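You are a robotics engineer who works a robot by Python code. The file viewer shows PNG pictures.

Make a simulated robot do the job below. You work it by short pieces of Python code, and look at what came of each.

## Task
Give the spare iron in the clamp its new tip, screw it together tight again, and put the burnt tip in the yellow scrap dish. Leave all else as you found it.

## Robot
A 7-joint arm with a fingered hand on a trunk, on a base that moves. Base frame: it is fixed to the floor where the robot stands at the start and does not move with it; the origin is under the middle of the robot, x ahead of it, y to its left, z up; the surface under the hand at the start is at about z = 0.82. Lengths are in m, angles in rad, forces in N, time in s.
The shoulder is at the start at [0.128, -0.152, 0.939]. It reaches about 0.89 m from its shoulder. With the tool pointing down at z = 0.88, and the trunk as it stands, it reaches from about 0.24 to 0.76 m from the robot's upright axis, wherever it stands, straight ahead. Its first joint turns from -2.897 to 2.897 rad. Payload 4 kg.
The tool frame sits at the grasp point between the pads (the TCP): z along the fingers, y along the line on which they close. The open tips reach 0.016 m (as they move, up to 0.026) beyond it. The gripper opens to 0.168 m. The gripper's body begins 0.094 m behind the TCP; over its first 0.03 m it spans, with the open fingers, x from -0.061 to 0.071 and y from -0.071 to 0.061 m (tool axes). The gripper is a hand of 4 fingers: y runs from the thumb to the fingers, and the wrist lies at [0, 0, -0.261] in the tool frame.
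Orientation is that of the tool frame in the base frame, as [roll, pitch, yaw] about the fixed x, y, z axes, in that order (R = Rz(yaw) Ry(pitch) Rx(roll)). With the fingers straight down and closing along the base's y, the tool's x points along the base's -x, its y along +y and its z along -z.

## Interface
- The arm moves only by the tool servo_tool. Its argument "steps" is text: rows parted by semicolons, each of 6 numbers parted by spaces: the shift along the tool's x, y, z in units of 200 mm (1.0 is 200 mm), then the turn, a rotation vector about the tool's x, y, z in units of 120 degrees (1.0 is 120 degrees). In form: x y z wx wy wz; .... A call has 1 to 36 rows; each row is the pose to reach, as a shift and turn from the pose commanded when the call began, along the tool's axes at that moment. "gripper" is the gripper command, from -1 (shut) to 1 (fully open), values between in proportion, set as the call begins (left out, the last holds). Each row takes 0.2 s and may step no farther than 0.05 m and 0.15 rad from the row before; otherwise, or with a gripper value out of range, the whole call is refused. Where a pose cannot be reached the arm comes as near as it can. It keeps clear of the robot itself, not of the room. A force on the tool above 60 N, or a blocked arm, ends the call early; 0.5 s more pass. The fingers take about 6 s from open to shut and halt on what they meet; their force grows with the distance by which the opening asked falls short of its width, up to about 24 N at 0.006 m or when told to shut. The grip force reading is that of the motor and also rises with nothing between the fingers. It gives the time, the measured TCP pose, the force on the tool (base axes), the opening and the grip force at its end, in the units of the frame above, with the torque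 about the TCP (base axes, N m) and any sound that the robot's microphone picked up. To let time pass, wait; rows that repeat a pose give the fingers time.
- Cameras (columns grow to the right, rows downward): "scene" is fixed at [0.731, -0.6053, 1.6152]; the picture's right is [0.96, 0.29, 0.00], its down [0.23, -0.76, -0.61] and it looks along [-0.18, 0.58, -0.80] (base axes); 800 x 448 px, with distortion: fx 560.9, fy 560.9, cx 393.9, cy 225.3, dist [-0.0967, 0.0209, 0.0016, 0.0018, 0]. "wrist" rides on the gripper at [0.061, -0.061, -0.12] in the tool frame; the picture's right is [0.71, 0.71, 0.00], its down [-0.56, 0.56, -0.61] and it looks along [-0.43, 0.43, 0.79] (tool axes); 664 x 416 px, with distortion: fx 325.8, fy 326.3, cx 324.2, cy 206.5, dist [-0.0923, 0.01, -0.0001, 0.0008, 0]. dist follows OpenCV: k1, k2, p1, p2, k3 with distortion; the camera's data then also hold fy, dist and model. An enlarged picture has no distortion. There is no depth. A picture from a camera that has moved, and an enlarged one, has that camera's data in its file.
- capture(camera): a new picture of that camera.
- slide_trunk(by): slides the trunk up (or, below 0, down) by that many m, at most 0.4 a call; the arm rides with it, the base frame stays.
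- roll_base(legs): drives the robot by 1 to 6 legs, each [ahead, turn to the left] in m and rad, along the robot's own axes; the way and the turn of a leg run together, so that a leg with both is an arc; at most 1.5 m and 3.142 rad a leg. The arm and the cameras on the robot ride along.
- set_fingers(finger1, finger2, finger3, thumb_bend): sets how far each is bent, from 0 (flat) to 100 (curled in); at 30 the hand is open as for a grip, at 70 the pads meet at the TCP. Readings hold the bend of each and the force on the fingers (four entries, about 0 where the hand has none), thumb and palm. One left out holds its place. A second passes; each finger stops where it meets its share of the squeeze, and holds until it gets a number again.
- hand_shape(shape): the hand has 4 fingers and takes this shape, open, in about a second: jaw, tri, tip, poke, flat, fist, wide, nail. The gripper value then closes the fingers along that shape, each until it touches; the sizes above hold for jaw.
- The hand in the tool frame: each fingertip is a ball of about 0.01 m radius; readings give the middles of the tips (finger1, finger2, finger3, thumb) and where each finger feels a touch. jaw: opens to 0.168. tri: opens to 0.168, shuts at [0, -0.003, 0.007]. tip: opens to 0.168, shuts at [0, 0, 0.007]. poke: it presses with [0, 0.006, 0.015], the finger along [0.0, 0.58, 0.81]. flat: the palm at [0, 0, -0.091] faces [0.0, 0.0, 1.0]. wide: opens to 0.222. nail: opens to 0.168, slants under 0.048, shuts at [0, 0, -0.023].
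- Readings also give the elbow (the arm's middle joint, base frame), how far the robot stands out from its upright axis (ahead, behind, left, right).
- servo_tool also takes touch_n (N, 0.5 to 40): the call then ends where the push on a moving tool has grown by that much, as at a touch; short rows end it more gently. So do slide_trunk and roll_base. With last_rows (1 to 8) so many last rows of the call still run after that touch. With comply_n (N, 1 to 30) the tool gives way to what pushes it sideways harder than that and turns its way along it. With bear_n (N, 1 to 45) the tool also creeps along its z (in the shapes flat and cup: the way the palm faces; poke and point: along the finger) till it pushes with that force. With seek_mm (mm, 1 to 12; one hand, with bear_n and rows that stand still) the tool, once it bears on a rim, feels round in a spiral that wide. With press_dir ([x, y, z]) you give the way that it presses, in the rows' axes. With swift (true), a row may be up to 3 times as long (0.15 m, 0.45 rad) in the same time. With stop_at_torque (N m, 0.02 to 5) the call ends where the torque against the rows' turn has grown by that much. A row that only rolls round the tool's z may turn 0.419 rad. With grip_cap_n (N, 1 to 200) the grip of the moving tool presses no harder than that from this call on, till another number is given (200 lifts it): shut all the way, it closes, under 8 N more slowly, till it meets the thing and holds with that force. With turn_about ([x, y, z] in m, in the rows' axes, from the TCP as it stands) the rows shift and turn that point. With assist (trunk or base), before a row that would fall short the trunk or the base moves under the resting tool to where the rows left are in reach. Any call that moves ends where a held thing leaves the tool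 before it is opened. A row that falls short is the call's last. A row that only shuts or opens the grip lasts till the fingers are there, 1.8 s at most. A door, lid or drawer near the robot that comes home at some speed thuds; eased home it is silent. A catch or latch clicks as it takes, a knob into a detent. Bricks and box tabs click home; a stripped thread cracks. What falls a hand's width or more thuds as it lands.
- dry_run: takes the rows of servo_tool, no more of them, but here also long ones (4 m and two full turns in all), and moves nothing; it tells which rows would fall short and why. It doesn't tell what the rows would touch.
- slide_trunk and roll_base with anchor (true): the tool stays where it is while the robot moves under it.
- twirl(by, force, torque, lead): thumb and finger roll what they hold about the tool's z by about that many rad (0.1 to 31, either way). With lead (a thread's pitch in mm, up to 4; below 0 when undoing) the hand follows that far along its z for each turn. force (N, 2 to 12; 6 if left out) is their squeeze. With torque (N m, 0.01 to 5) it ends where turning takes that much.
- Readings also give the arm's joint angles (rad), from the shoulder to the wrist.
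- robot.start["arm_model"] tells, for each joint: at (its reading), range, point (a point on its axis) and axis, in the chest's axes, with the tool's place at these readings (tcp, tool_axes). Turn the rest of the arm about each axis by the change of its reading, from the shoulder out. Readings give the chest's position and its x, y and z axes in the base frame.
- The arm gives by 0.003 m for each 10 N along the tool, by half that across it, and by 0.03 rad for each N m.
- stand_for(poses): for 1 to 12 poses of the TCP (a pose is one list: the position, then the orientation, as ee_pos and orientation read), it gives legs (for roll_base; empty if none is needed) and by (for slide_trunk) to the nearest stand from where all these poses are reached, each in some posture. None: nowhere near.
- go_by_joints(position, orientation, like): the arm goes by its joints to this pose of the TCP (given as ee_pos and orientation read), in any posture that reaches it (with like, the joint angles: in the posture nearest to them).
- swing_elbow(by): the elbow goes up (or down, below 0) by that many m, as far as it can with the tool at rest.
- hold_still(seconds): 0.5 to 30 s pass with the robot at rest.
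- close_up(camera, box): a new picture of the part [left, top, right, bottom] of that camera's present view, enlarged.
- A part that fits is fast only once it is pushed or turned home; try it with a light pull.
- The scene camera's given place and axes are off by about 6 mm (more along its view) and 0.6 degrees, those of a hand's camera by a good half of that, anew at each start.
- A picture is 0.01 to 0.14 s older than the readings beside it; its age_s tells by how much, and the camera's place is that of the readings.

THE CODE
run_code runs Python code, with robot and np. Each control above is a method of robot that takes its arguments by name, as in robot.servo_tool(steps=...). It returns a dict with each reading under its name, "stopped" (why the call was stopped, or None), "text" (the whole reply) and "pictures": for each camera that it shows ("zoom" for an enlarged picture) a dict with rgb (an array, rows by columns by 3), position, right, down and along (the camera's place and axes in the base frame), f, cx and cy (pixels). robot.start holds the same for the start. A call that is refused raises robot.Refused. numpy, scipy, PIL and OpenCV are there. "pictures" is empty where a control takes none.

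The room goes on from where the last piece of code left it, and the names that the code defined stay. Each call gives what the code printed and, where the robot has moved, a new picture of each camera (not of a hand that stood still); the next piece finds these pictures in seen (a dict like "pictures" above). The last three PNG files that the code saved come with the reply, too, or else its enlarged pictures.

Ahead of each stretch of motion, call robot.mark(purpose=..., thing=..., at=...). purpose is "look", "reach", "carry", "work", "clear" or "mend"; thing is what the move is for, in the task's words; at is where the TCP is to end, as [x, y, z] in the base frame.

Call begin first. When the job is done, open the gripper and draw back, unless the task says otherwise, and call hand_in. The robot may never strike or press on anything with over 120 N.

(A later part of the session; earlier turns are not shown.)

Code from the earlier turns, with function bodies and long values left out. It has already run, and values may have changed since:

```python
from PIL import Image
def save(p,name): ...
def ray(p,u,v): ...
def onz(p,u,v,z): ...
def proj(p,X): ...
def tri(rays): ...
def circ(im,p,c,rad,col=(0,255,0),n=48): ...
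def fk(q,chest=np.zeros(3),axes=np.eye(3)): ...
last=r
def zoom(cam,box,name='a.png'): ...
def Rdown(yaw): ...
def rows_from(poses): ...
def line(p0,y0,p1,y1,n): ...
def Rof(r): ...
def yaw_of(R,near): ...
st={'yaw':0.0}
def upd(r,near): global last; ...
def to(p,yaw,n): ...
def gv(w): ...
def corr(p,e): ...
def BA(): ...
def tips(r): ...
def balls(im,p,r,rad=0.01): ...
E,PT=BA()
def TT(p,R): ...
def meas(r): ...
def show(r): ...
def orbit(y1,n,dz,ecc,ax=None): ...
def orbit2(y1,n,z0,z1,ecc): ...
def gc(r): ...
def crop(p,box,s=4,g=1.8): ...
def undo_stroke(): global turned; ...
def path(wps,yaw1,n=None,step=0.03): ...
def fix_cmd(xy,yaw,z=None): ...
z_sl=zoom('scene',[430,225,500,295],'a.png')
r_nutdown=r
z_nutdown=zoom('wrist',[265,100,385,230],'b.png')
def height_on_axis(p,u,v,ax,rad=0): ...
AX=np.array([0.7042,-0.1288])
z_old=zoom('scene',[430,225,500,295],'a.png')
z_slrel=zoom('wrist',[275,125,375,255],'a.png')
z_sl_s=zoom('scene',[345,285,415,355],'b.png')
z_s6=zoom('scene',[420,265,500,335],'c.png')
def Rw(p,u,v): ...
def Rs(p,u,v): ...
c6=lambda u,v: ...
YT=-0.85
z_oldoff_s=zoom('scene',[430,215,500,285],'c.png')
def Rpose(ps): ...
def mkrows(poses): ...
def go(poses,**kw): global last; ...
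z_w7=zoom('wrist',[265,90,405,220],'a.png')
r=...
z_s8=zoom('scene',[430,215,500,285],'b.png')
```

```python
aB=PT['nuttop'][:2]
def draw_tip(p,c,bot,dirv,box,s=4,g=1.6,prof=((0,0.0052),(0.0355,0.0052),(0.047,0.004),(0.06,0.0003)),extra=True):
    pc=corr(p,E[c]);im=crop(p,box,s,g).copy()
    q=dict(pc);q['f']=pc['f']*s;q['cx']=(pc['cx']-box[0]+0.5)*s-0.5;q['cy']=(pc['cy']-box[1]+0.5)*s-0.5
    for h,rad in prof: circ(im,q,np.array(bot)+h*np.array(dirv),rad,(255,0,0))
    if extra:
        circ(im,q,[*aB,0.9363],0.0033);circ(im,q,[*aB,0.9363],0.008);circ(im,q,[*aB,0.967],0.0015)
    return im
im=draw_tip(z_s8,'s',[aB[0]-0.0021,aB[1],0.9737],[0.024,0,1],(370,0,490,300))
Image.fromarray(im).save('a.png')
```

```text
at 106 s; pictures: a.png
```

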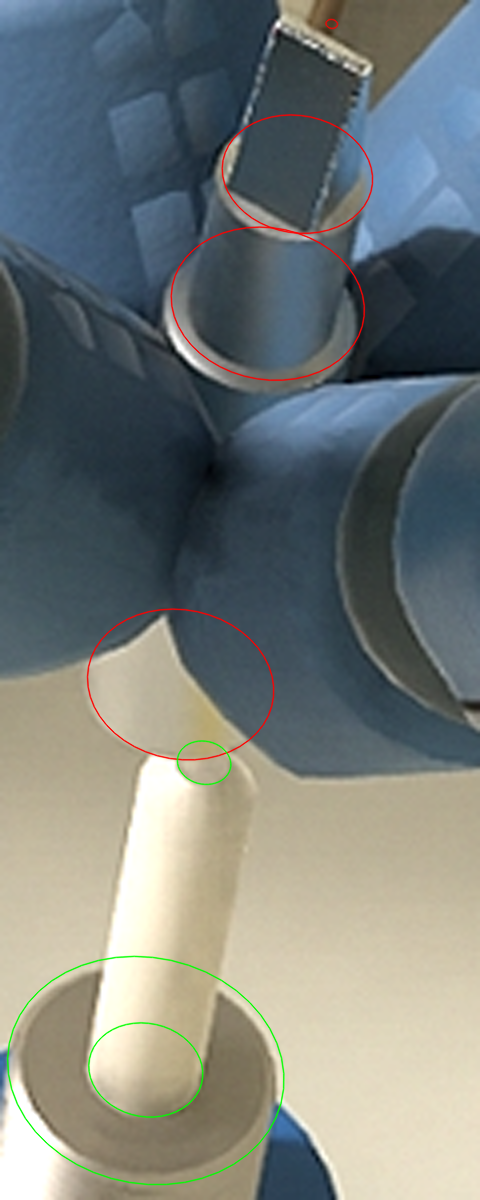

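```python
TN=np.array([0,-0.019,0])
P=[(p,y,TN*(i+1)/3) for i,(p,y) in enumerate(to([0.7048,-0.1288,1.0045],YT,3))]
r=go(P);show(r);r9=r
z_w9=zoom('wrist',[285,115,360,180],'b.png')
z_s9=robot.close_up(camera='scene',box=[430,215,500,285])['pictures']['zoom']
Image.fromarray(draw_tip(z_s9,'s',[aB[0],aB[1],0.9737-0.0045],[0.0,0,1],(370,0,490,300))).save('a.png')
```

```text
clock: 106.8
ee_pos: [0.705, -0.1289, 1.0053]
orientation: [3.129, 0.009, 2.292]
wrist_force: [0.2, -0.4, -0.1]
moment: [0.0, 0.0, 0.02]
width: 0.0072
grip_force: 7.9
bend: [69.0, 69.0, 69.0, 68.0]
finger forces: [7.1, 7.6, 7.5, 0.0, 7.2, 0.0]
fingertips: [[0.0119, 0.0004, 0.0058], [-0.0009, 0.0127, 0.006], [-0.0122, -0.0006, 0.0069], [0.0002, -0.0119, 0.0058]]
touch: [[0.0053, 0.0005, 0.006], [0.0, 0.0047, 0.0059], [-0.0053, -0.0008, 0.0062], [0.0012, -0.0046, 0.0058]]
joint angles: [0.3, -0.059, 0.105, 1.874, -0.016, 1.147, -0.949]
joints allow a turn about the tool's z of: [4.189, -2.269]
stopped None | cmd [ 0.7048 -0.1288  1.0045] -0.85 meas [ 0.705  -0.1288  1.0049] zaxis [ 0.016   0.0021 -0.9999] 
 grip centre tool [-0.0001  0.0004  0.0061] base [ 0.7055 -0.1286  0.9988] gaps 0.0041 0.0046
at 107 s; pictures: scene, wrist, b.png, a.png
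```

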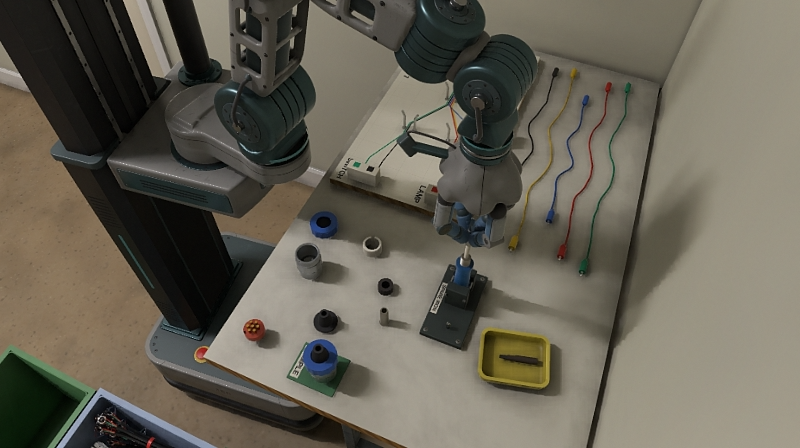

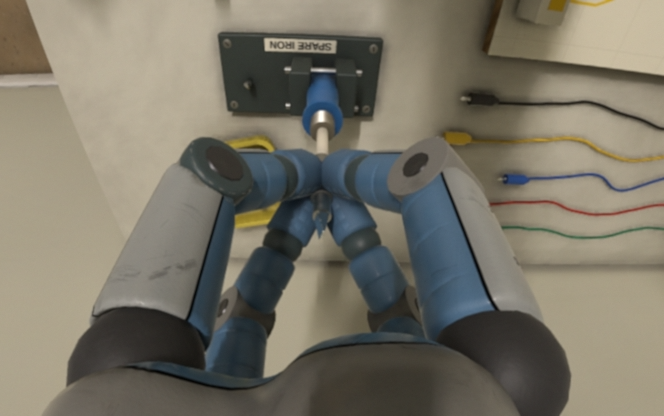

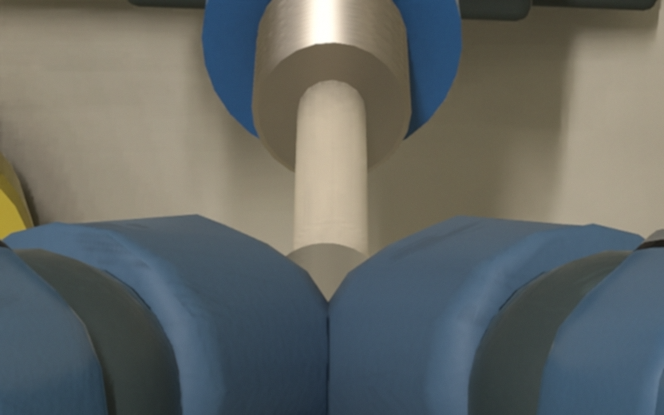

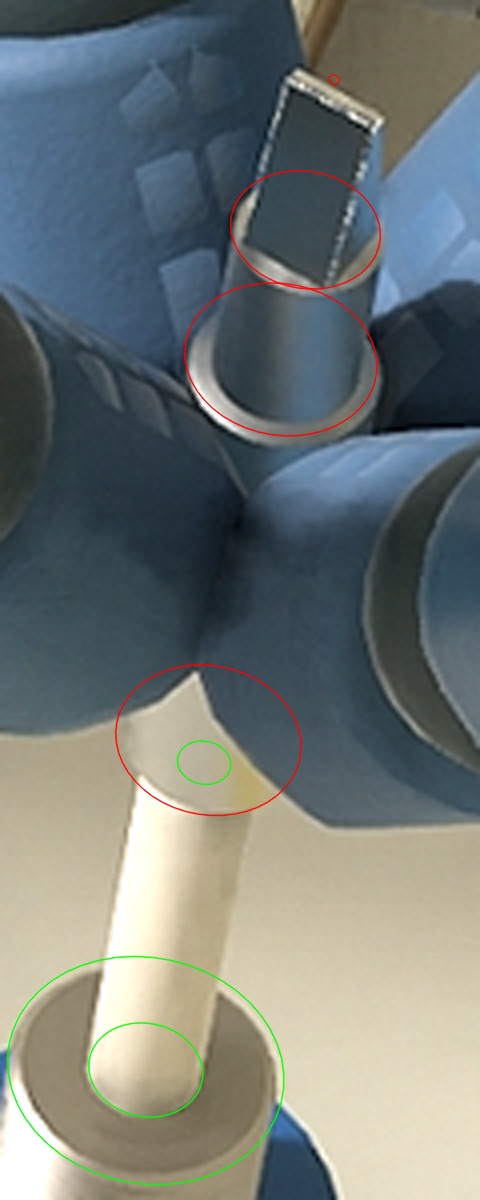

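```python
robot.mark(purpose='work',thing='new tip',at=[0.7045,-0.1286,0.9725])
pA=st['p'].copy();pB=np.array([0.7043,-0.1287,0.969])
P=[(p,y,TN) for p,y in to(pB,YT,13)]
r=go(P,touch_n=3);show(r);r10=r
def fix_line(pA,pB,yaw,tilt=np.zeros(3)):
    z=meas(last)[0][2];s=(z-pA[2])/(pB[2]-pA[2]);st['p']=pA+(pB-pA)*s;st['yaw']=yaw;st['R']=Rpose((0,yaw,tilt))
if r['stopped']: fix_line(pA,pB,YT,TN)
z_w10=zoom('wrist',[275,125,375,255],'b.png')
z_s10=zoom('scene',[430,225,500,295],'a.png')
```

```text
clock: 110.2
ee_pos: [0.7029, -0.128, 0.9699]
orientation: [3.129, 0.009, 2.292]
wrist_force: [-0.1, 0.5, 1.4]
moment: [0.0, -0.01, -0.03]
width: 0.0077
grip_force: 8.2
bend: [69.0, 69.0, 69.0, 68.0]
finger forces: [7.3, 7.5, 7.4, 0.0, 7.1, 0.0]
fingertips: [[0.0119, 0.0004, 0.0058], [-0.0009, 0.0127, 0.006], [-0.0122, -0.0006, 0.0069], [0.0002, -0.0119, 0.0058]]
touch: [[0.0052, 0.0016, 0.0065], [-0.0012, 0.0056, 0.0054], [-0.0052, -0.001, 0.0059], [0.0011, -0.0053, 0.0066]]
joint angles: [0.3, -0.061, 0.147, 1.95, -0.012, 1.031, -0.949]
joints allow a turn about the tool's z of: [4.189, -2.269]
stopped in row 13: the force on the tool changed by as much as was asked; the commanded pose now lies on the row's line, as far along as the tool got
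stopped stopped in row 13: the force on the tool changed by as much as was asked; the commanded pose now lies on the row's line, as far along as the tool got | cmd [ 0.7034 -0.128   0.9697] -0.85 meas [ 0.7034 -0.128   0.9697] zaxis [ 0.015   0.0022 -0.9999] 
 grip centre tool [-0.0001  0.0004  0.0061] base [ 0.7039 -0.1279  0.9636] gaps 0.0041 0.0046
at 110 s; pictures: scene, wrist, b.png, a.png
```

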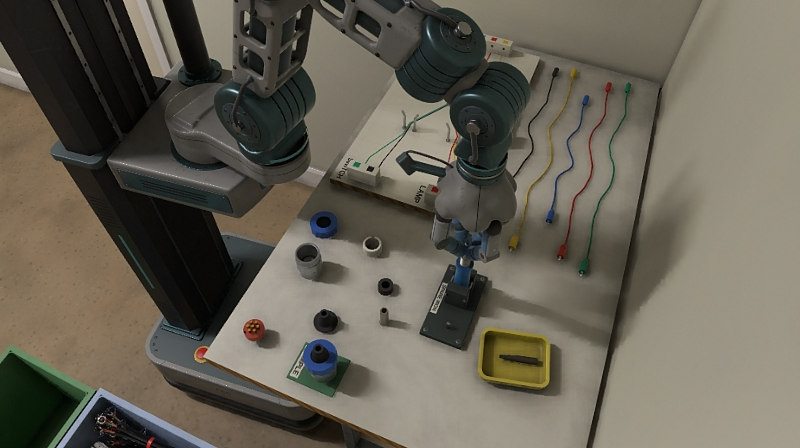

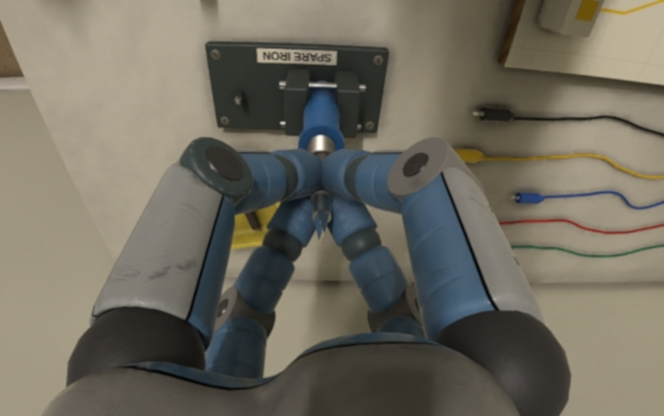

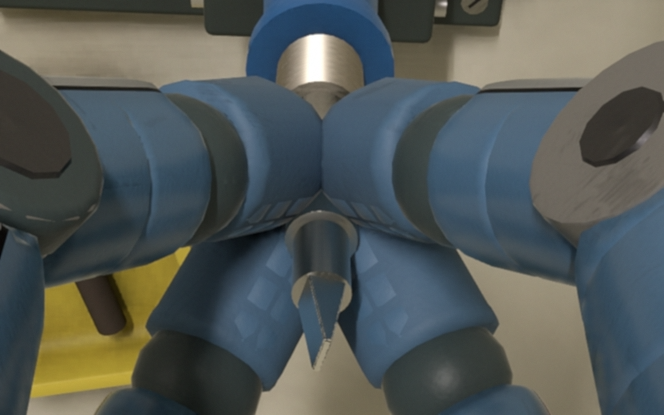

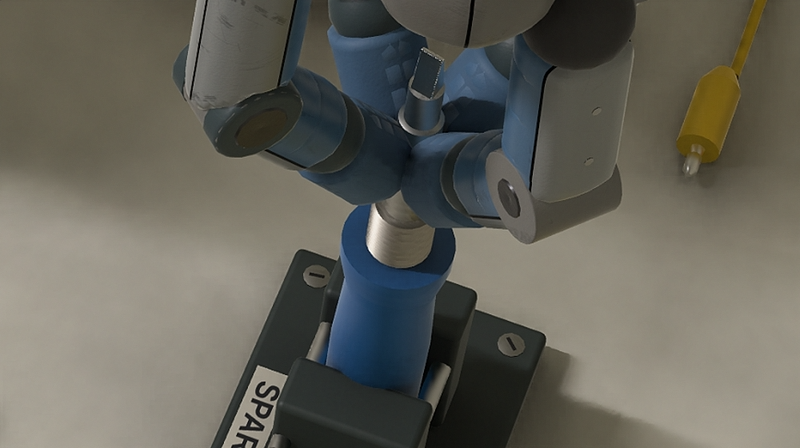

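```python
print('sleeve',tri([Rs(z_sl_s,426,159.5),Rw(z_slrel,322,288.5)]))
robot.mark(purpose='clear',thing='new tip',at=[*AX,1.025])
p=st['p'].copy()
r=go([(p,YT,TN)]*3,gripper=gv(0.032))
print(r['width'],r['finger forces'])
SL=np.array([0.5997,-0.2102])
P=path([[p[0],p[1],1.005],[0.697,-0.135,1.026],[0.665,-0.16,1.028],[0.62,-0.196,1.0],[*SL,0.94],[*SL,0.885]],YT,15)
P=[(p_,y,TN*np.clip(1-(i+1)/5,0,1)) for i,(p_,y) in enumerate(P)]
robot.mark(purpose='reach',thing='sleeve of the spare iron',at=[*SL,0.849])
r=go(P);show(r);r11=r
z_newon=zoom('scene',[430,225,500,295],'a.png')
z_w11=zoom('wrist',[275,95,375,195],'b.png')
Image.fromarray(np.hstack([crop(z_old,(350,35,480,285),3),crop(z_newon,(350,35,480,285),3)])).save('a.png')
```

```text
sleeve (array([ 0.6011, -0.2082,  0.8566]), [0.0015071537449926795, 0.0015071537449926969])
0.0335 [0.1, 0.1, 0.1, 0.1, 0.1, 0.1]
clock: 115.3
ee_pos: [0.5989, -0.2104, 0.8856]
orientation: [-3.141, 0.002, 2.294]
wrist_force: [0.7, 0.5, 0.0]
moment: [0.0, -0.04, 0.01]
width: 0.0335
grip_force: 0.0
bend: [62.0, 62.0, 63.0, 62.0]
finger forces: [0.0, 0.0, 0.0, 0.1, 0.0, 0.0]
fingertips: [[0.0263, 0.0002, 0.0062], [0.0003, 0.0253, 0.0064], [-0.025, -0.0005, 0.0066], [-0.0006, -0.025, 0.0057]]
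joint angles: [0.513, -0.028, 0.117, 2.34, 0.0, 0.682, -1.208]
joints allow a turn about the tool's z of: [4.538, -1.92]
stopped None | cmd [ 0.5997 -0.2102  0.885 ] -0.85 meas [ 0.5994 -0.2104  0.8854] zaxis [ 0.0016 -0.0016 -1.    ] 
 grip centre tool [0.0006 0.0001 0.0062] base [ 0.5991 -0.2098  0.8792] gaps 0.0313 0.0303
at 115 s; pictures: scene, wrist, b.png, a.png
```

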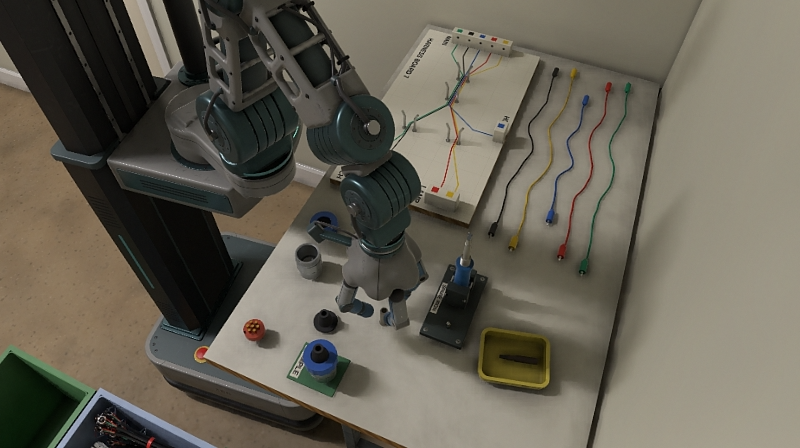

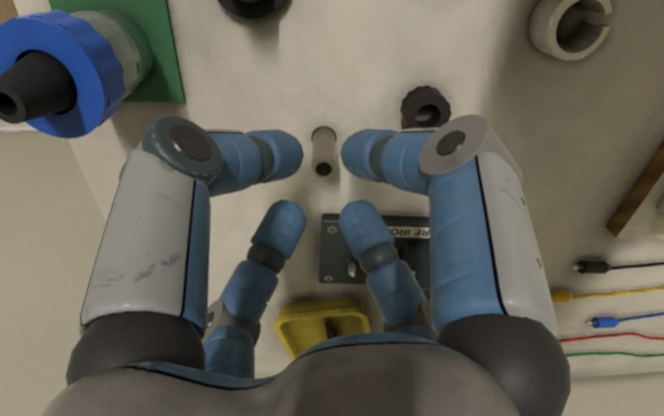

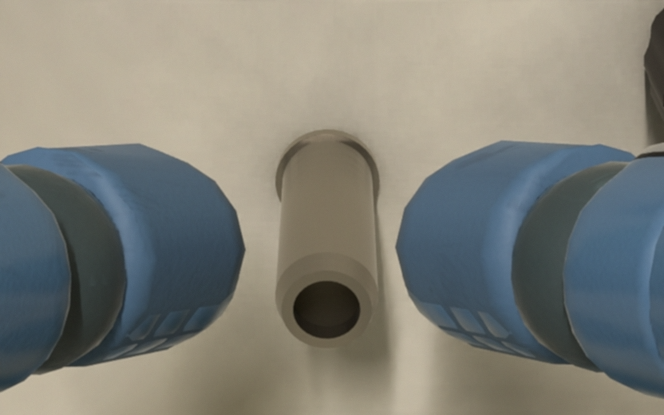

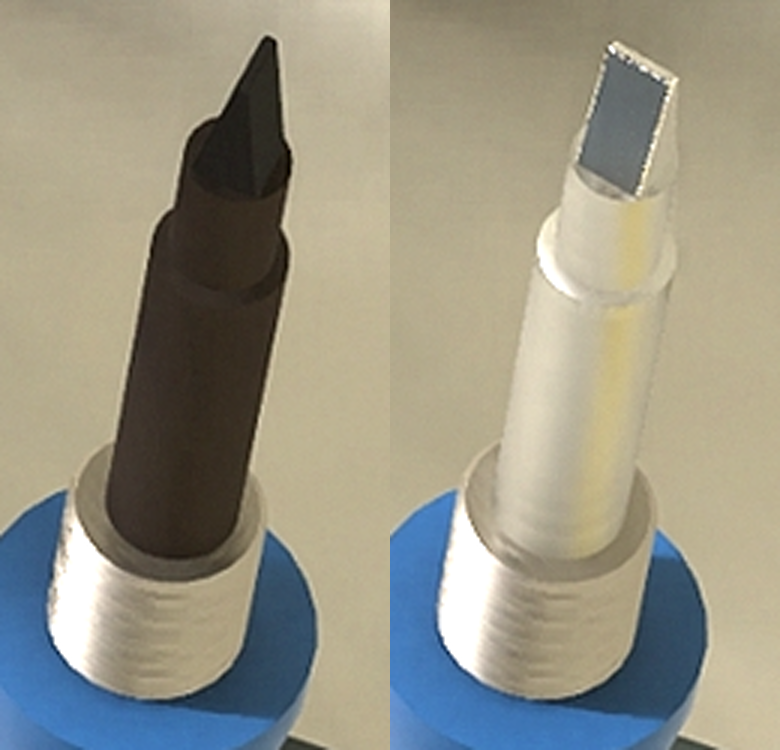

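```python
SL=np.array([0.5996,-0.2095])
r=go(path([[*SL,0.8480]],YT,4),gripper=gv(0.028));show(r);r12=r
z_w12=zoom('wrist',[275,125,375,255],'a.png')
def in_tool(p,l,u,v,ztool):
    # pixel -> tool frame, from the nominal mount with the fitted error
    q=dict(p);q['position']=np.array([0.061,-0.061,-0.12]);q['right']=np.array([0.7071,0.7071,0]);q['along']=np.array([-0.4343,0.4343,0.7892]);q['down']=np.cross(q['along'],q['right'])
    return onz(corr(q,E['w']),u,v,ztool)
print('ref (released, TCP .8452)',in_tool(z_slrel,None,322,288.5,0.8452-0.857))
```

```text
clock: 116.5
ee_pos: [0.5999, -0.2078, 0.8499]
orientation: [-3.141, 0.002, 2.294]
wrist_force: [-0.1, -0.2, 0.4]
moment: [0.0, 0.02, 0.03]
width: 0.0291
grip_force: 0.0
bend: [64.0, 64.0, 64.0, 63.0]
finger forces: [0.1, 0.0, 0.0, 0.0, 0.1, 0.0]
fingertips: [[0.0226, 0.0001, 0.007], [-0.0001, 0.0231, 0.0061], [-0.0239, -0.0003, 0.0067], [0.0006, -0.0238, 0.0057]]
joint angles: [0.51, -0.03, 0.232, 2.363, 0.0, 0.545, -1.204]
joints allow a turn about the tool's z of: [4.538, -1.92]
stopped None | cmd [ 0.5996 -0.2095  0.848 ] -0.85 meas [ 0.6001 -0.2081  0.8495] zaxis [ 0.0012 -0.0013 -1.    ] 
 grip centre tool [-0.0007 -0.0004  0.0064] base [ 0.6003 -0.2089  0.8431] gaps 0.0265 0.0269
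ref (released, TCP .8452) [-0.0012 -0.     -0.0118]
at 116 s; pictures: scene, wrist, a.png
```

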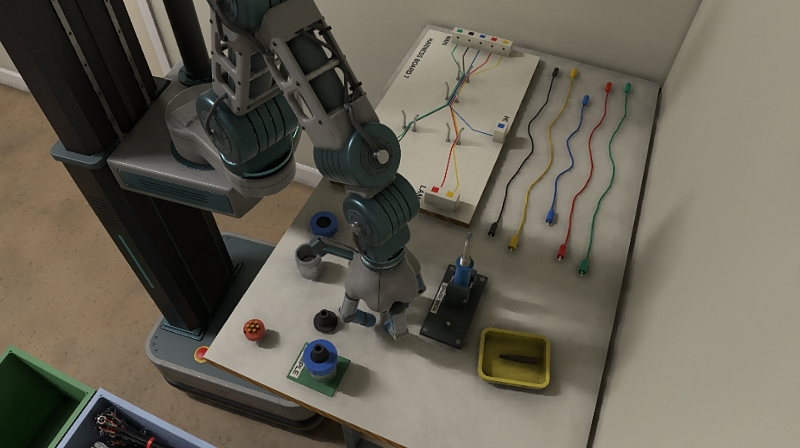

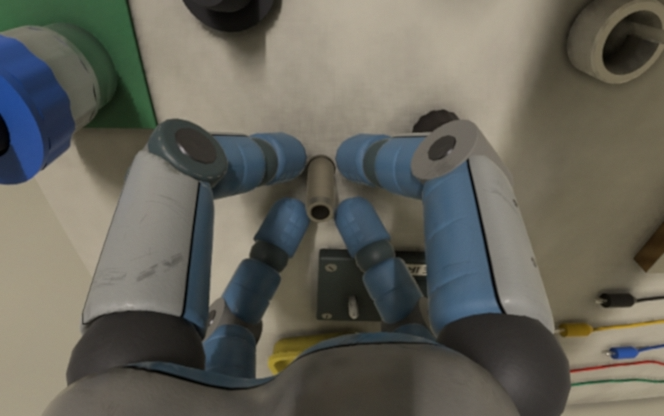

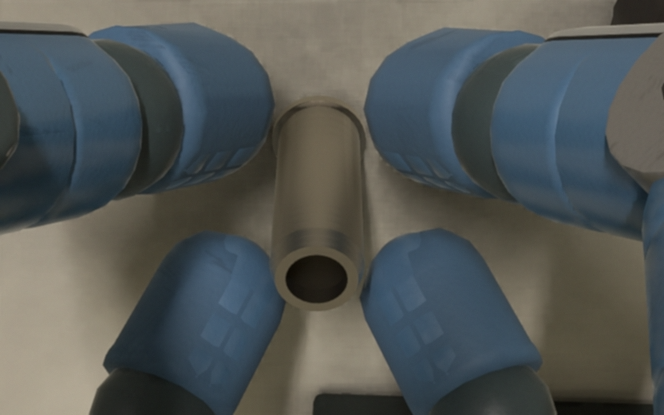

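```python
print(in_tool(z_w12,None,317,278,0.8495-0.857))
r=go([([0.6005,-0.2103,0.8475],YT)]*5,gripper=-1,grip_cap_n=8);show(r);r13=r
z_w13=zoom('wrist',[275,125,375,255],'c.png')
if min(r['finger forces'][i] for i in (0,1,2,4))>2:
    robot.mark(purpose='carry',thing='sleeve of the spare iron',at=[*AX,0.967])
    r=go(path([[0.6005,-0.2103,0.93],[0.62,-0.196,1.01],[0.665,-0.16,1.048],[0.7040,-0.1288,1.046],[0.7042,-0.1286,1.034]],YT,15))
    show(r);r14=r
    z_w14=zoom('wrist',[280,105,365,235],'a.png')
    z_s14=zoom('scene',[432,205,502,275],'b.png')
```

```text
[-0.0028  0.0006 -0.0075]
clock: 117.9
ee_pos: [0.5993, -0.2089, 0.8486]
orientation: [-3.141, 0.002, 2.294]
wrist_force: [0.0, -0.1, 0.4]
mean force: [-0.07, -0.04, 0.32]
moment: [-0.01, -0.01, -0.01]
width: 0.0107
grip_force: 8.3
bend: [69.0, 68.0, 68.0, 67.0]
finger forces: [6.6, 6.8, 6.8, 0.1, 6.4, 0.1]
fingertips: [[0.0129, -0.0002, 0.0068], [0.0005, 0.0146, 0.0062], [-0.0147, 0.0002, 0.0065], [0.0, -0.0131, 0.0066]]
touch: [[0.0058, 0.0012, 0.0057], [0.001, 0.0072, 0.0055], [-0.0082, -0.0008, 0.0059], [-0.0002, -0.006, 0.0061]]
joint angles: [0.513, -0.03, 0.236, 2.36, 0.0, 0.545, -1.206]
joints allow a turn about the tool's z of: [4.538, -1.92]
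stopped None | cmd [ 0.6005 -0.2103  0.8475] -0.85 meas [ 0.5997 -0.2093  0.8485] zaxis [ 0.0007 -0.0011 -1.    ] 
 grip centre tool [-0.0009  0.0007  0.0065] base [ 0.6008 -0.2095  0.842 ] gaps 0.0076 0.0077
clock: 121.3
ee_pos: [0.7039, -0.1287, 1.0337]
orientation: [-3.14, 0.0, 2.294]
wrist_force: [-0.9, 0.6, -1.3]
moment: [-0.01, -0.01, 0.0]
width: 0.0107
grip_force: 8.1
bend: [69.0, 68.0, 68.0, 67.0]
finger forces: [6.8, 7.0, 6.5, 0.0, 6.5, 0.1]
fingertips: [[0.0124, -0.0001, 0.0061], [0.0005, 0.0146, 0.0062], [-0.0147, 0.0002, 0.0065], [0.0, -0.0131, 0.0066]]
touch: [[0.0043, 0.0013, 0.0058], [0.0, 0.0074, 0.0055], [-0.0076, -0.0012, 0.0063], [-0.0005, -0.0061, 0.0063]]
joint angles: [0.302, -0.072, 0.091, 1.784, 0.003, 1.267, -0.956]
joints allow a turn about the tool's z of: [4.189, -2.269]
stopped None | cmd [ 0.7042 -0.1286  1.034 ] -0.85 meas [ 0.704  -0.1286  1.0342] zaxis [-0.0009 -0.0009 -1.    ] 
 grip centre tool [-0.0011  0.0007  0.0063] base [ 0.7053 -0.1289  1.0278] gaps 0.0071 0.0077
at 121 s; pictures: scene, wrist, c.png, a.png, b.png
```

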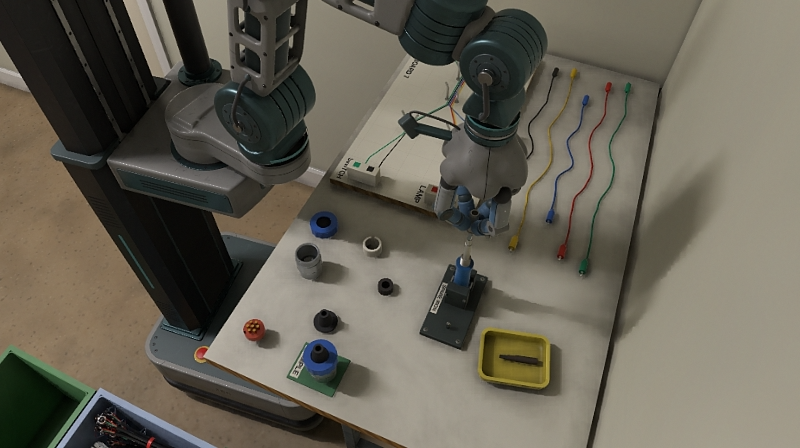

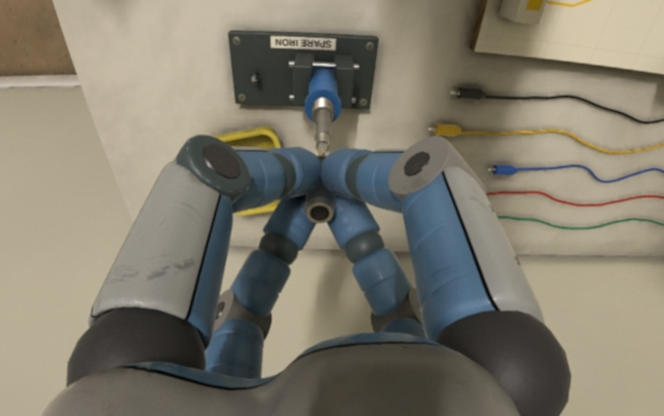

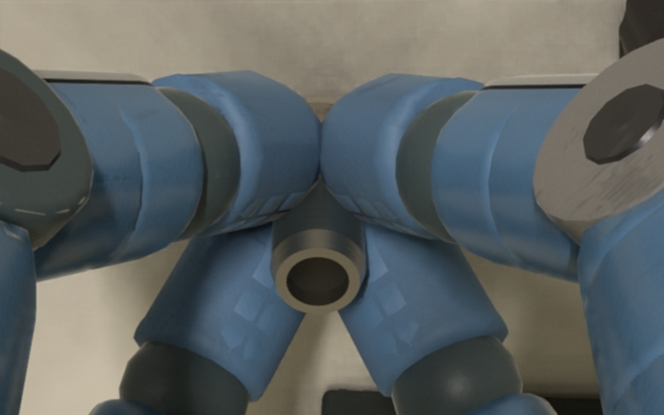

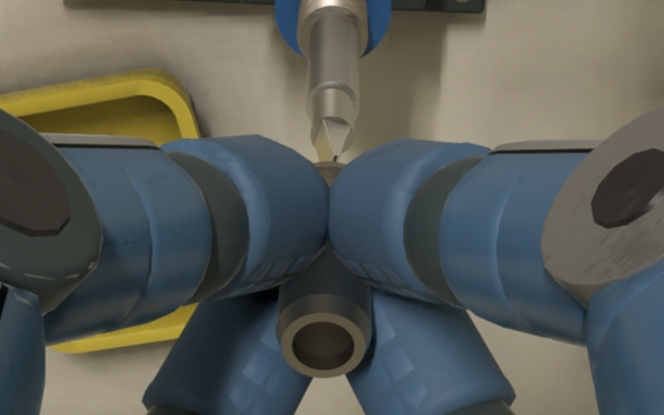

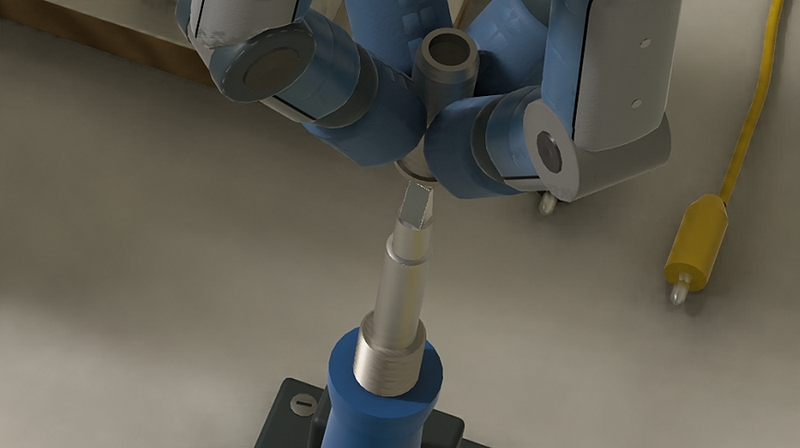

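```python
profS=((0,0.0077),(0.002,0.0077),(0.037,0.0043),(0.037,0.0056))
im=draw_tip(z_s14,'s',[aB[0],aB[1],1.0050],[0,0,1],(350,15,495,360),3,prof=profS)
Image.fromarray(im).save('a.png')
print(height_on_axis(corr(z_s14,E['s']),449,49,aB))
Image.fromarray(crop(z_w14,(270,0,390,390),3,1.3)).save('b.png')
```

```text
(np.float64(1.0411), -0.0004)
at 121 s; pictures: a.png, b.png
```

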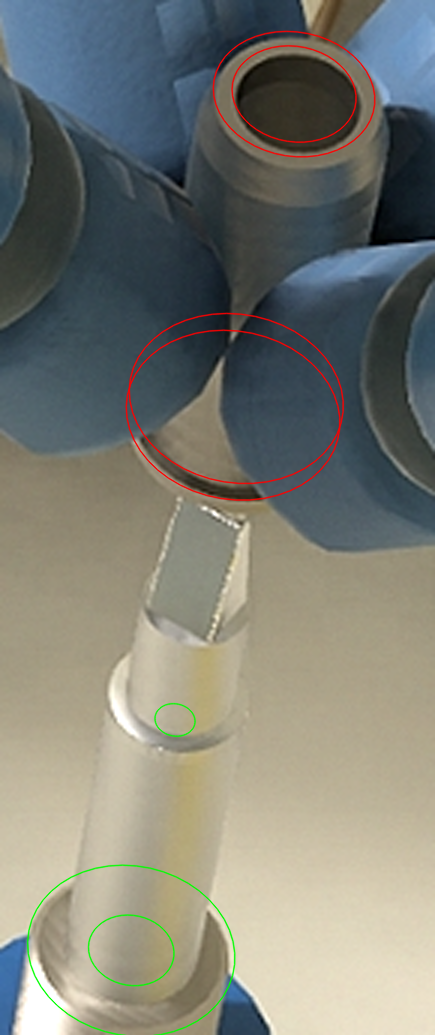

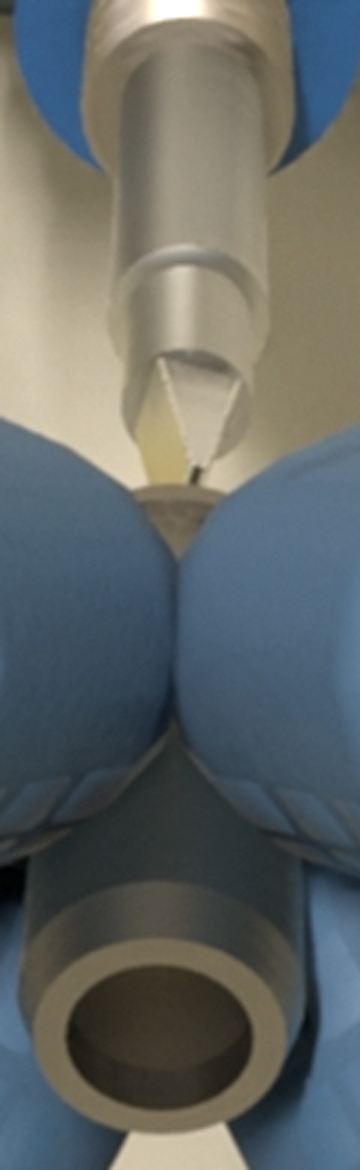

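```python
robot.mark(purpose='work',thing='sleeve of the spare iron',at=[0.7037,-0.1282,0.9665])
pA=np.array([0.7037,-0.1282,1.026]);pB=np.array([0.7037,-0.1282,0.962])
P=to(pA,YT,2)+line(pA,YT,pB,YT,18)
r=go(P,touch_n=3);show(r);r15=r
if r['stopped']: fix_line(pA,pB,YT)
z_w15=zoom('wrist',[275,115,375,255],'b.png')
z_s15=zoom('scene',[430,225,500,295],'a.png')
```

```text
clock: 126.0
ee_pos: [0.7036, -0.1273, 0.9659]
orientation: [-3.141, 0.002, 2.294]
wrist_force: [0.4, 1.0, 1.5]
moment: [-0.01, -0.02, -0.01]
width: 0.0116
grip_force: 8.3
bend: [69.0, 68.0, 68.0, 67.0]
finger forces: [7.5, 7.6, 7.4, 0.0, 7.1, 0.1]
fingertips: [[0.0124, -0.0001, 0.0061], [0.0005, 0.0146, 0.0062], [-0.0147, 0.0002, 0.0065], [0.0, -0.0131, 0.0066]]
touch: [[0.0044, 0.0009, 0.0064], [0.0004, 0.0069, 0.0059], [-0.0081, -0.0006, 0.0051], [-0.001, -0.0054, 0.0062]]
joint angles: [0.304, -0.077, 0.162, 1.946, 0.002, 1.031, -0.951]
joints allow a turn about the tool's z of: [4.189, -2.269]
stopped in row 20: the force on the tool changed by as much as was asked; the commanded pose now lies on the row's line, as far along as the tool got
stopped stopped in row 20: the force on the tool changed by as much as was asked; the commanded pose now lies on the row's line, as far along as the tool got | cmd [ 0.7036 -0.1274  0.9657] -0.848 meas [ 0.7036 -0.1274  0.9657] zaxis [ 0.0016 -0.0017 -1.    ] 
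 grip centre tool [-0.0011  0.0007  0.0063] base [ 0.7049 -0.1278  0.9593] gaps 0.0071 0.0077
at 126 s; pictures: scene, wrist, b.png, a.png
```

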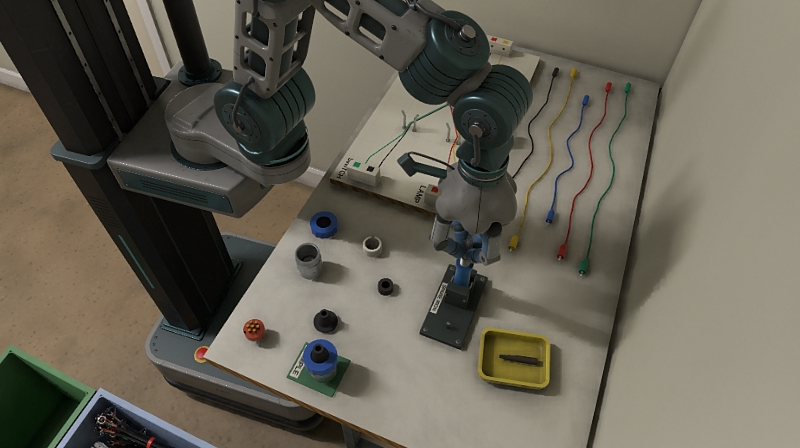

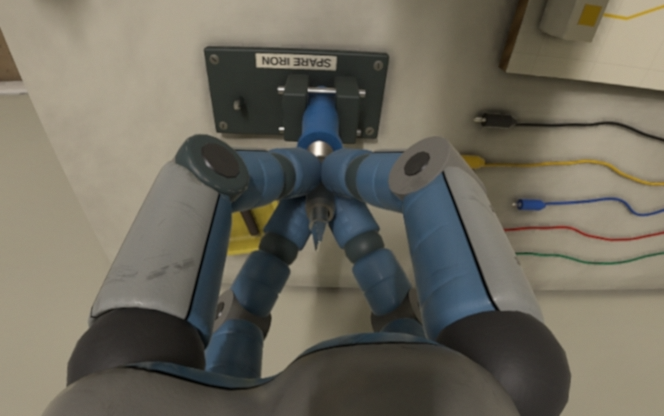

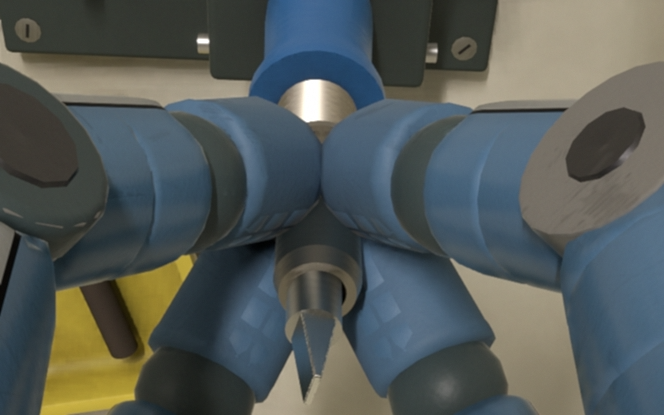

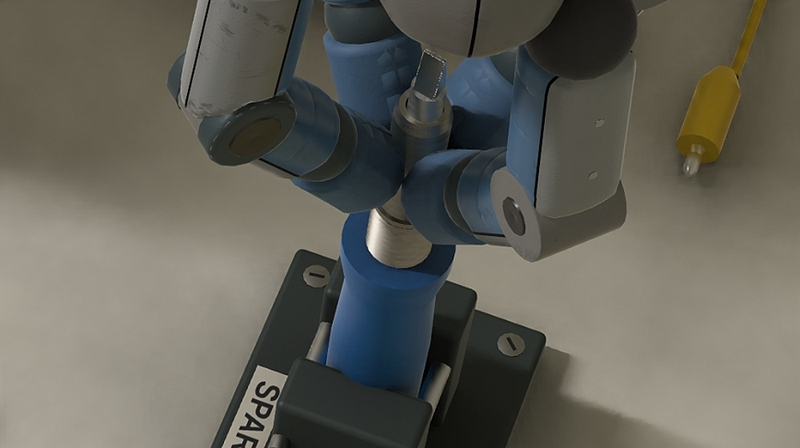

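```python
robot.mark(purpose='clear',thing='sleeve of the spare iron',at=[*AX,1.025])
p=st['p'].copy()
r=go([(p,YT)]*2,gripper=gv(0.038))
print(r['width'],r['finger forces'])
NU=np.array([0.5838,-0.1505])
P=path([[p[0],p[1],1.005],[0.697,-0.130,1.026],[0.66,-0.136,1.028],[0.61,-0.146,1.0],[*NU,0.94],[*NU,0.858]],YT,15)
robot.mark(purpose='reach',thing='nut of the spare iron',at=[*NU,0.837])
r=go(P);show(r);r16=r
z_slon=zoom('scene',[430,225,500,295],'a.png')
z_w16=zoom('wrist',[265,100,385,230],'b.png')
Image.fromarray(np.hstack([crop(z_sl,(350,35,480,285),3),crop(z_slon,(350,35,480,285),3)])).save('a.png')
```

```text
0.0383 [0.0, 0.1, 0.0, 0.0, 0.0, 0.0]
clock: 131.1
ee_pos: [0.5836, -0.1485, 0.856]
orientation: [-3.141, 0.002, 2.294]
wrist_force: [0.0, -0.1, -0.9]
moment: [-0.02, 0.0, 0.0]
width: 0.0375
grip_force: 0.0
bend: [61.0, 61.0, 61.0, 61.0]
finger forces: [0.0, 0.0, 0.0, 0.1, 0.0, 0.0]
fingertips: [[0.029, 0.0001, 0.0066], [0.0001, 0.0284, 0.0051], [-0.0277, 0.0005, 0.0057], [0.0002, -0.029, 0.0068]]
joint angles: [0.424, -0.073, 0.091, 2.524, 0.0, 0.527, -1.073]
joints allow a turn about the tool's z of: [4.363, -2.094]
stopped None | cmd [ 0.5838 -0.1505  0.858 ] -0.85 meas [ 0.5831 -0.1488  0.8562] zaxis [ 0.0003 -0.0009 -1.    ] 
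 grip centre tool [ 0.0007 -0.0003  0.006 ] base [ 0.5825 -0.1485  0.8502] gaps 0.0367 0.0374
at 131 s; pictures: scene, wrist, b.png, a.png
```

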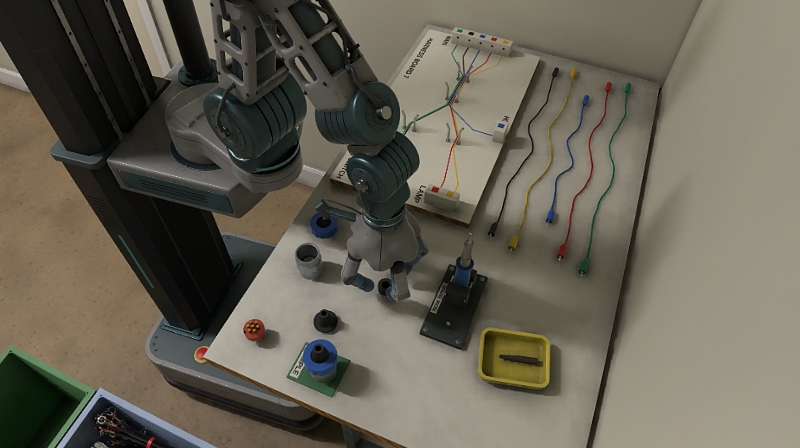

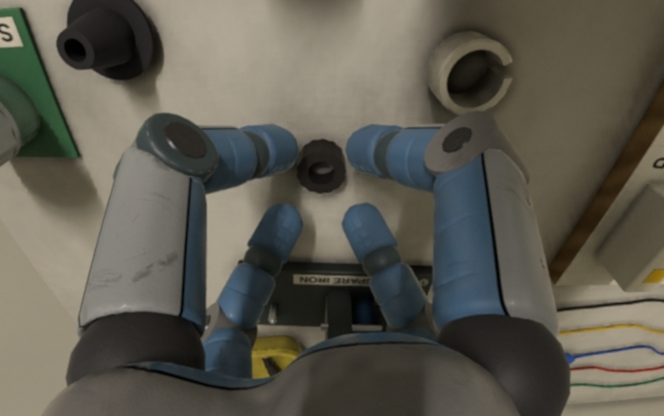

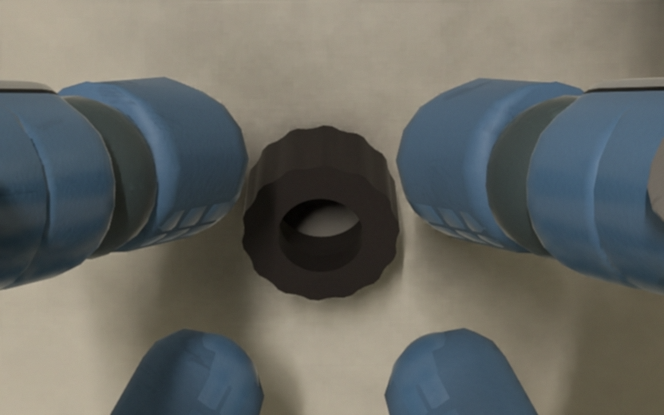

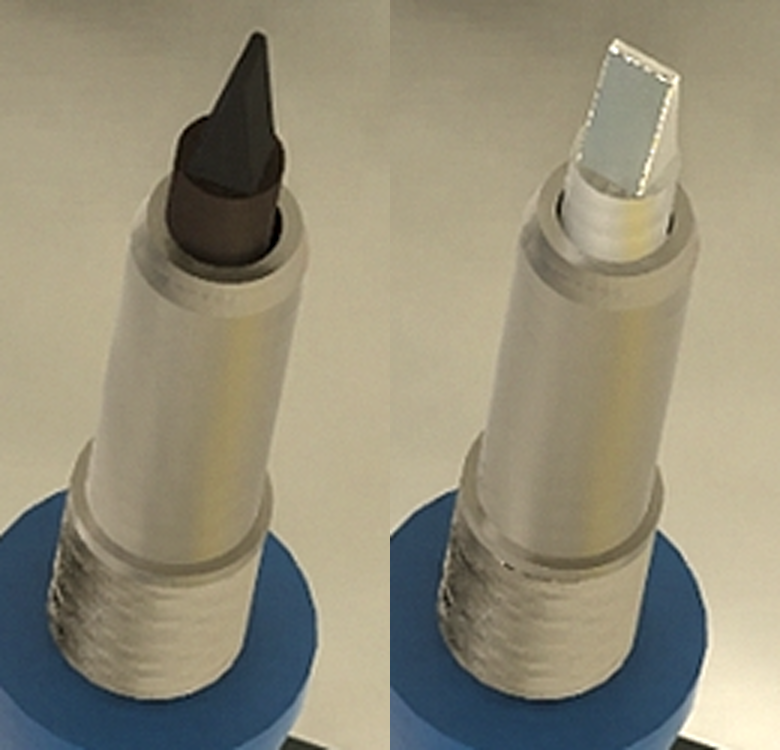

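```python
o=in_tool(z_w16,None,320.5,236,0.8562-0.8333)-[-0.0012,0,0];o[2]=0
print('offset tool',o,'base',Rdown(YT)@o, 'nut at',meas(last)[0]+Rdown(YT)@o)
o0=in_tool(z_nutdown,None,319,217,0.8595-0.8333)-[-0.0012,0,0];o0[2]=0;print(meas(r_nutdown)[0]+Rdown(0)@o0)
d=np.clip((Rdown(YT)@o)[:2],-0.0012,0.0012)
pA=np.r_[st['p'][:2]+d,0.846];pB=np.r_[pA[:2],0.8375]
r=go(to(pA,YT,2)+line(pA,YT,pB,YT,5),touch_n=2);show(r);r17=r
if r['stopped']: fix_line(pA,pB,YT)
z_w17=zoom('wrist',[265,120,385,250],'b.png')
```

```text
offset tool [-0.0005 -0.0002  0.    ] base [ 0.0002 -0.0005  0.    ] nut at [ 0.5834 -0.1493  0.8562]
[ 0.5842 -0.1501  0.8595]
clock: 132.9
ee_pos: [0.5832, -0.1508, 0.8384]
orientation: [-3.141, 0.002, 2.294]
wrist_force: [0.1, 0.2, 1.3]
moment: [0.02, 0.01, -0.02]
width: 0.0375
grip_force: 0.1
bend: [61.0, 61.0, 61.0, 61.0]
finger forces: [0.0, 0.0, 0.0, 0.0, 0.1, 0.0]
fingertips: [[0.029, 0.0001, 0.0066], [0.0001, 0.0284, 0.0051], [-0.0277, 0.0005, 0.0057], [0.0002, -0.029, 0.0068]]
joint angles: [0.426, -0.073, 0.169, 2.525, 0.0, 0.445, -1.077]
joints allow a turn about the tool's z of: [4.363, -2.094]
stopped None | cmd [ 0.584  -0.151   0.8375] -0.85 meas [ 0.5838 -0.1507  0.8382] zaxis [ 0.0017 -0.0014 -1.    ] 
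 grip centre tool [ 0.0007 -0.0003  0.006 ] base [ 0.5832 -0.1504  0.8321] gaps 0.0367 0.0374
at 133 s; pictures: scene, wrist, b.png
```

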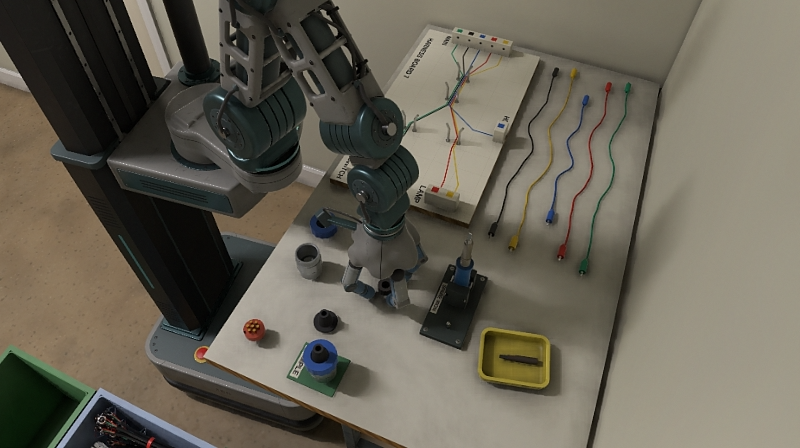

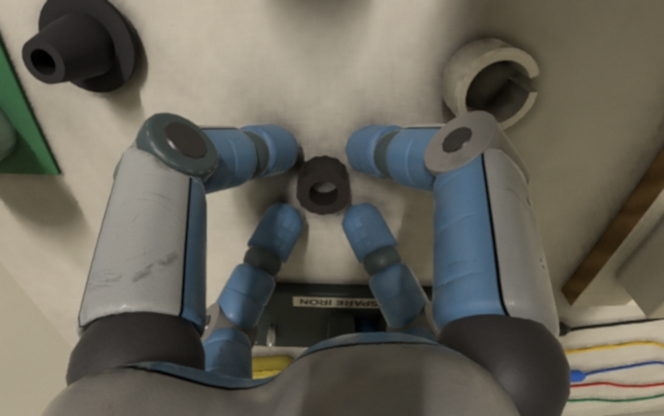

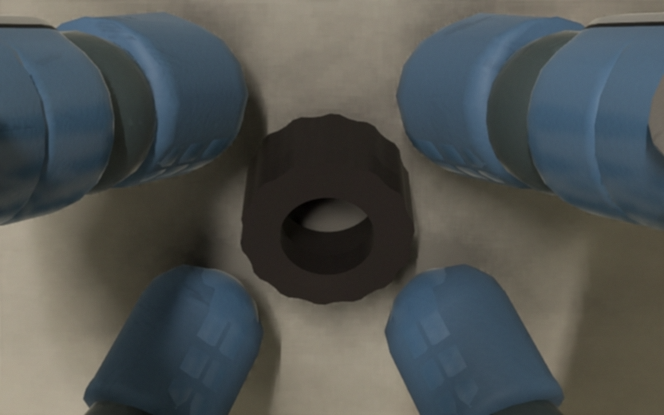

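```python
r=go([([0.584,-0.1503,0.8365],YT)]*5,gripper=-1,grip_cap_n=8);show(r);r18=r
z_w18=zoom('wrist',[265,120,385,250],'b.png')
```

```text
clock: 134.3
ee_pos: [0.5854, -0.1503, 0.8373]
orientation: [-3.141, 0.002, 2.294]
wrist_force: [0.3, 0.7, 1.1]
mean force: [-0.32, 0.32, 2.15]
moment: [0.0, -0.01, 0.02]
width: 0.0227
grip_force: 7.8
bend: [66.0, 65.0, 65.0, 65.0]
finger forces: [6.5, 8.3, 6.4, 0.0, 7.1, 0.0]
fingertips: [[0.0194, 0.0004, 0.0066], [0.0002, 0.0211, 0.0061], [-0.0197, 0.0003, 0.0061], [-0.0005, -0.0185, 0.0061]]
touch: [[0.0121, 0.0004, 0.0055], [0.0003, 0.0137, 0.0064], [-0.0126, 0.0021, 0.005], [0.0008, -0.0105, 0.0061]]
joint angles: [0.422, -0.073, 0.173, 2.525, 0.0, 0.442, -1.073]
joints allow a turn about the tool's z of: [4.363, -2.094]
stopped None | cmd [ 0.584  -0.1503  0.8365] -0.85 meas [ 0.5851 -0.1497  0.8371] zaxis [ 0.0012 -0.0012 -1.    ] 
 grip centre tool [-0.0001  0.0013  0.0062] base [ 0.5862 -0.1489  0.8309] gaps 0.0191 0.0196
at 134 s; pictures: scene, wrist, b.png
```

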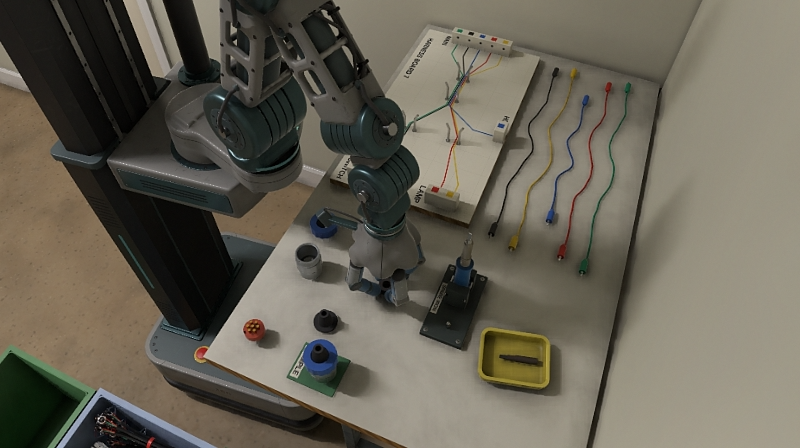

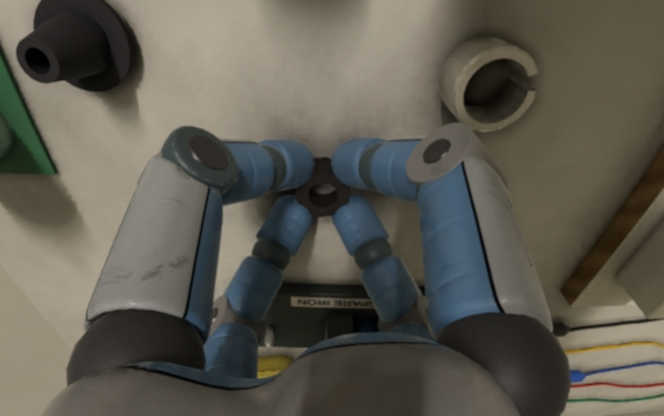

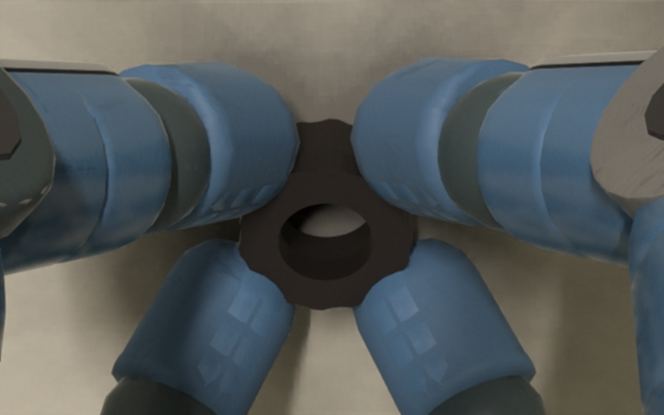

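```python
robot.mark(purpose='carry',thing='nut of the spare iron',at=[*AX,0.951])
r=go(path([[0.584,-0.1503,0.92],[0.61,-0.146,1.0],[0.66,-0.136,1.036],[0.7034,-0.1295,1.034],[0.7034,-0.1295,1.018]],YT,15))
show(r);r19=r
z_w19=zoom('wrist',[265,95,385,225],'a.png')
z_s19=zoom('scene',[432,210,502,280],'b.png')
```

```text
clock: 137.8
ee_pos: [0.7021, -0.1286, 1.0186]
orientation: [-3.141, 0.002, 2.294]
wrist_force: [-0.4, 0.0, -0.2]
moment: [0.01, 0.01, 0.04]
width: 0.0233
grip_force: 7.9
bend: [65.0, 65.0, 65.0, 65.0]
finger forces: [6.3, 7.0, 6.2, 0.0, 6.6, 0.0]
fingertips: [[0.0194, 0.0004, 0.0066], [0.0002, 0.0211, 0.0061], [-0.0197, 0.0003, 0.0061], [-0.0001, -0.0194, 0.0065]]
touch: [[0.0117, 0.0002, 0.0057], [-0.001, 0.0133, 0.0062], [-0.0127, 0.002, 0.0055], [0.0014, -0.011, 0.0062]]
joint angles: [0.312, -0.084, 0.098, 1.831, 0.002, 1.211, -0.953]
joints allow a turn about the tool's z of: [4.189, -2.269]
stopped None | cmd [ 0.7034 -0.1295  1.018 ] -0.85 meas [ 0.7025 -0.1288  1.0188] zaxis [ 0.0011 -0.0015 -1.    ] 
 grip centre tool [-0.0001  0.0009  0.0063] base [ 0.7032 -0.1283  1.0124] gaps 0.0191 0.0205
at 138 s; pictures: scene, wrist, a.png, b.png
```

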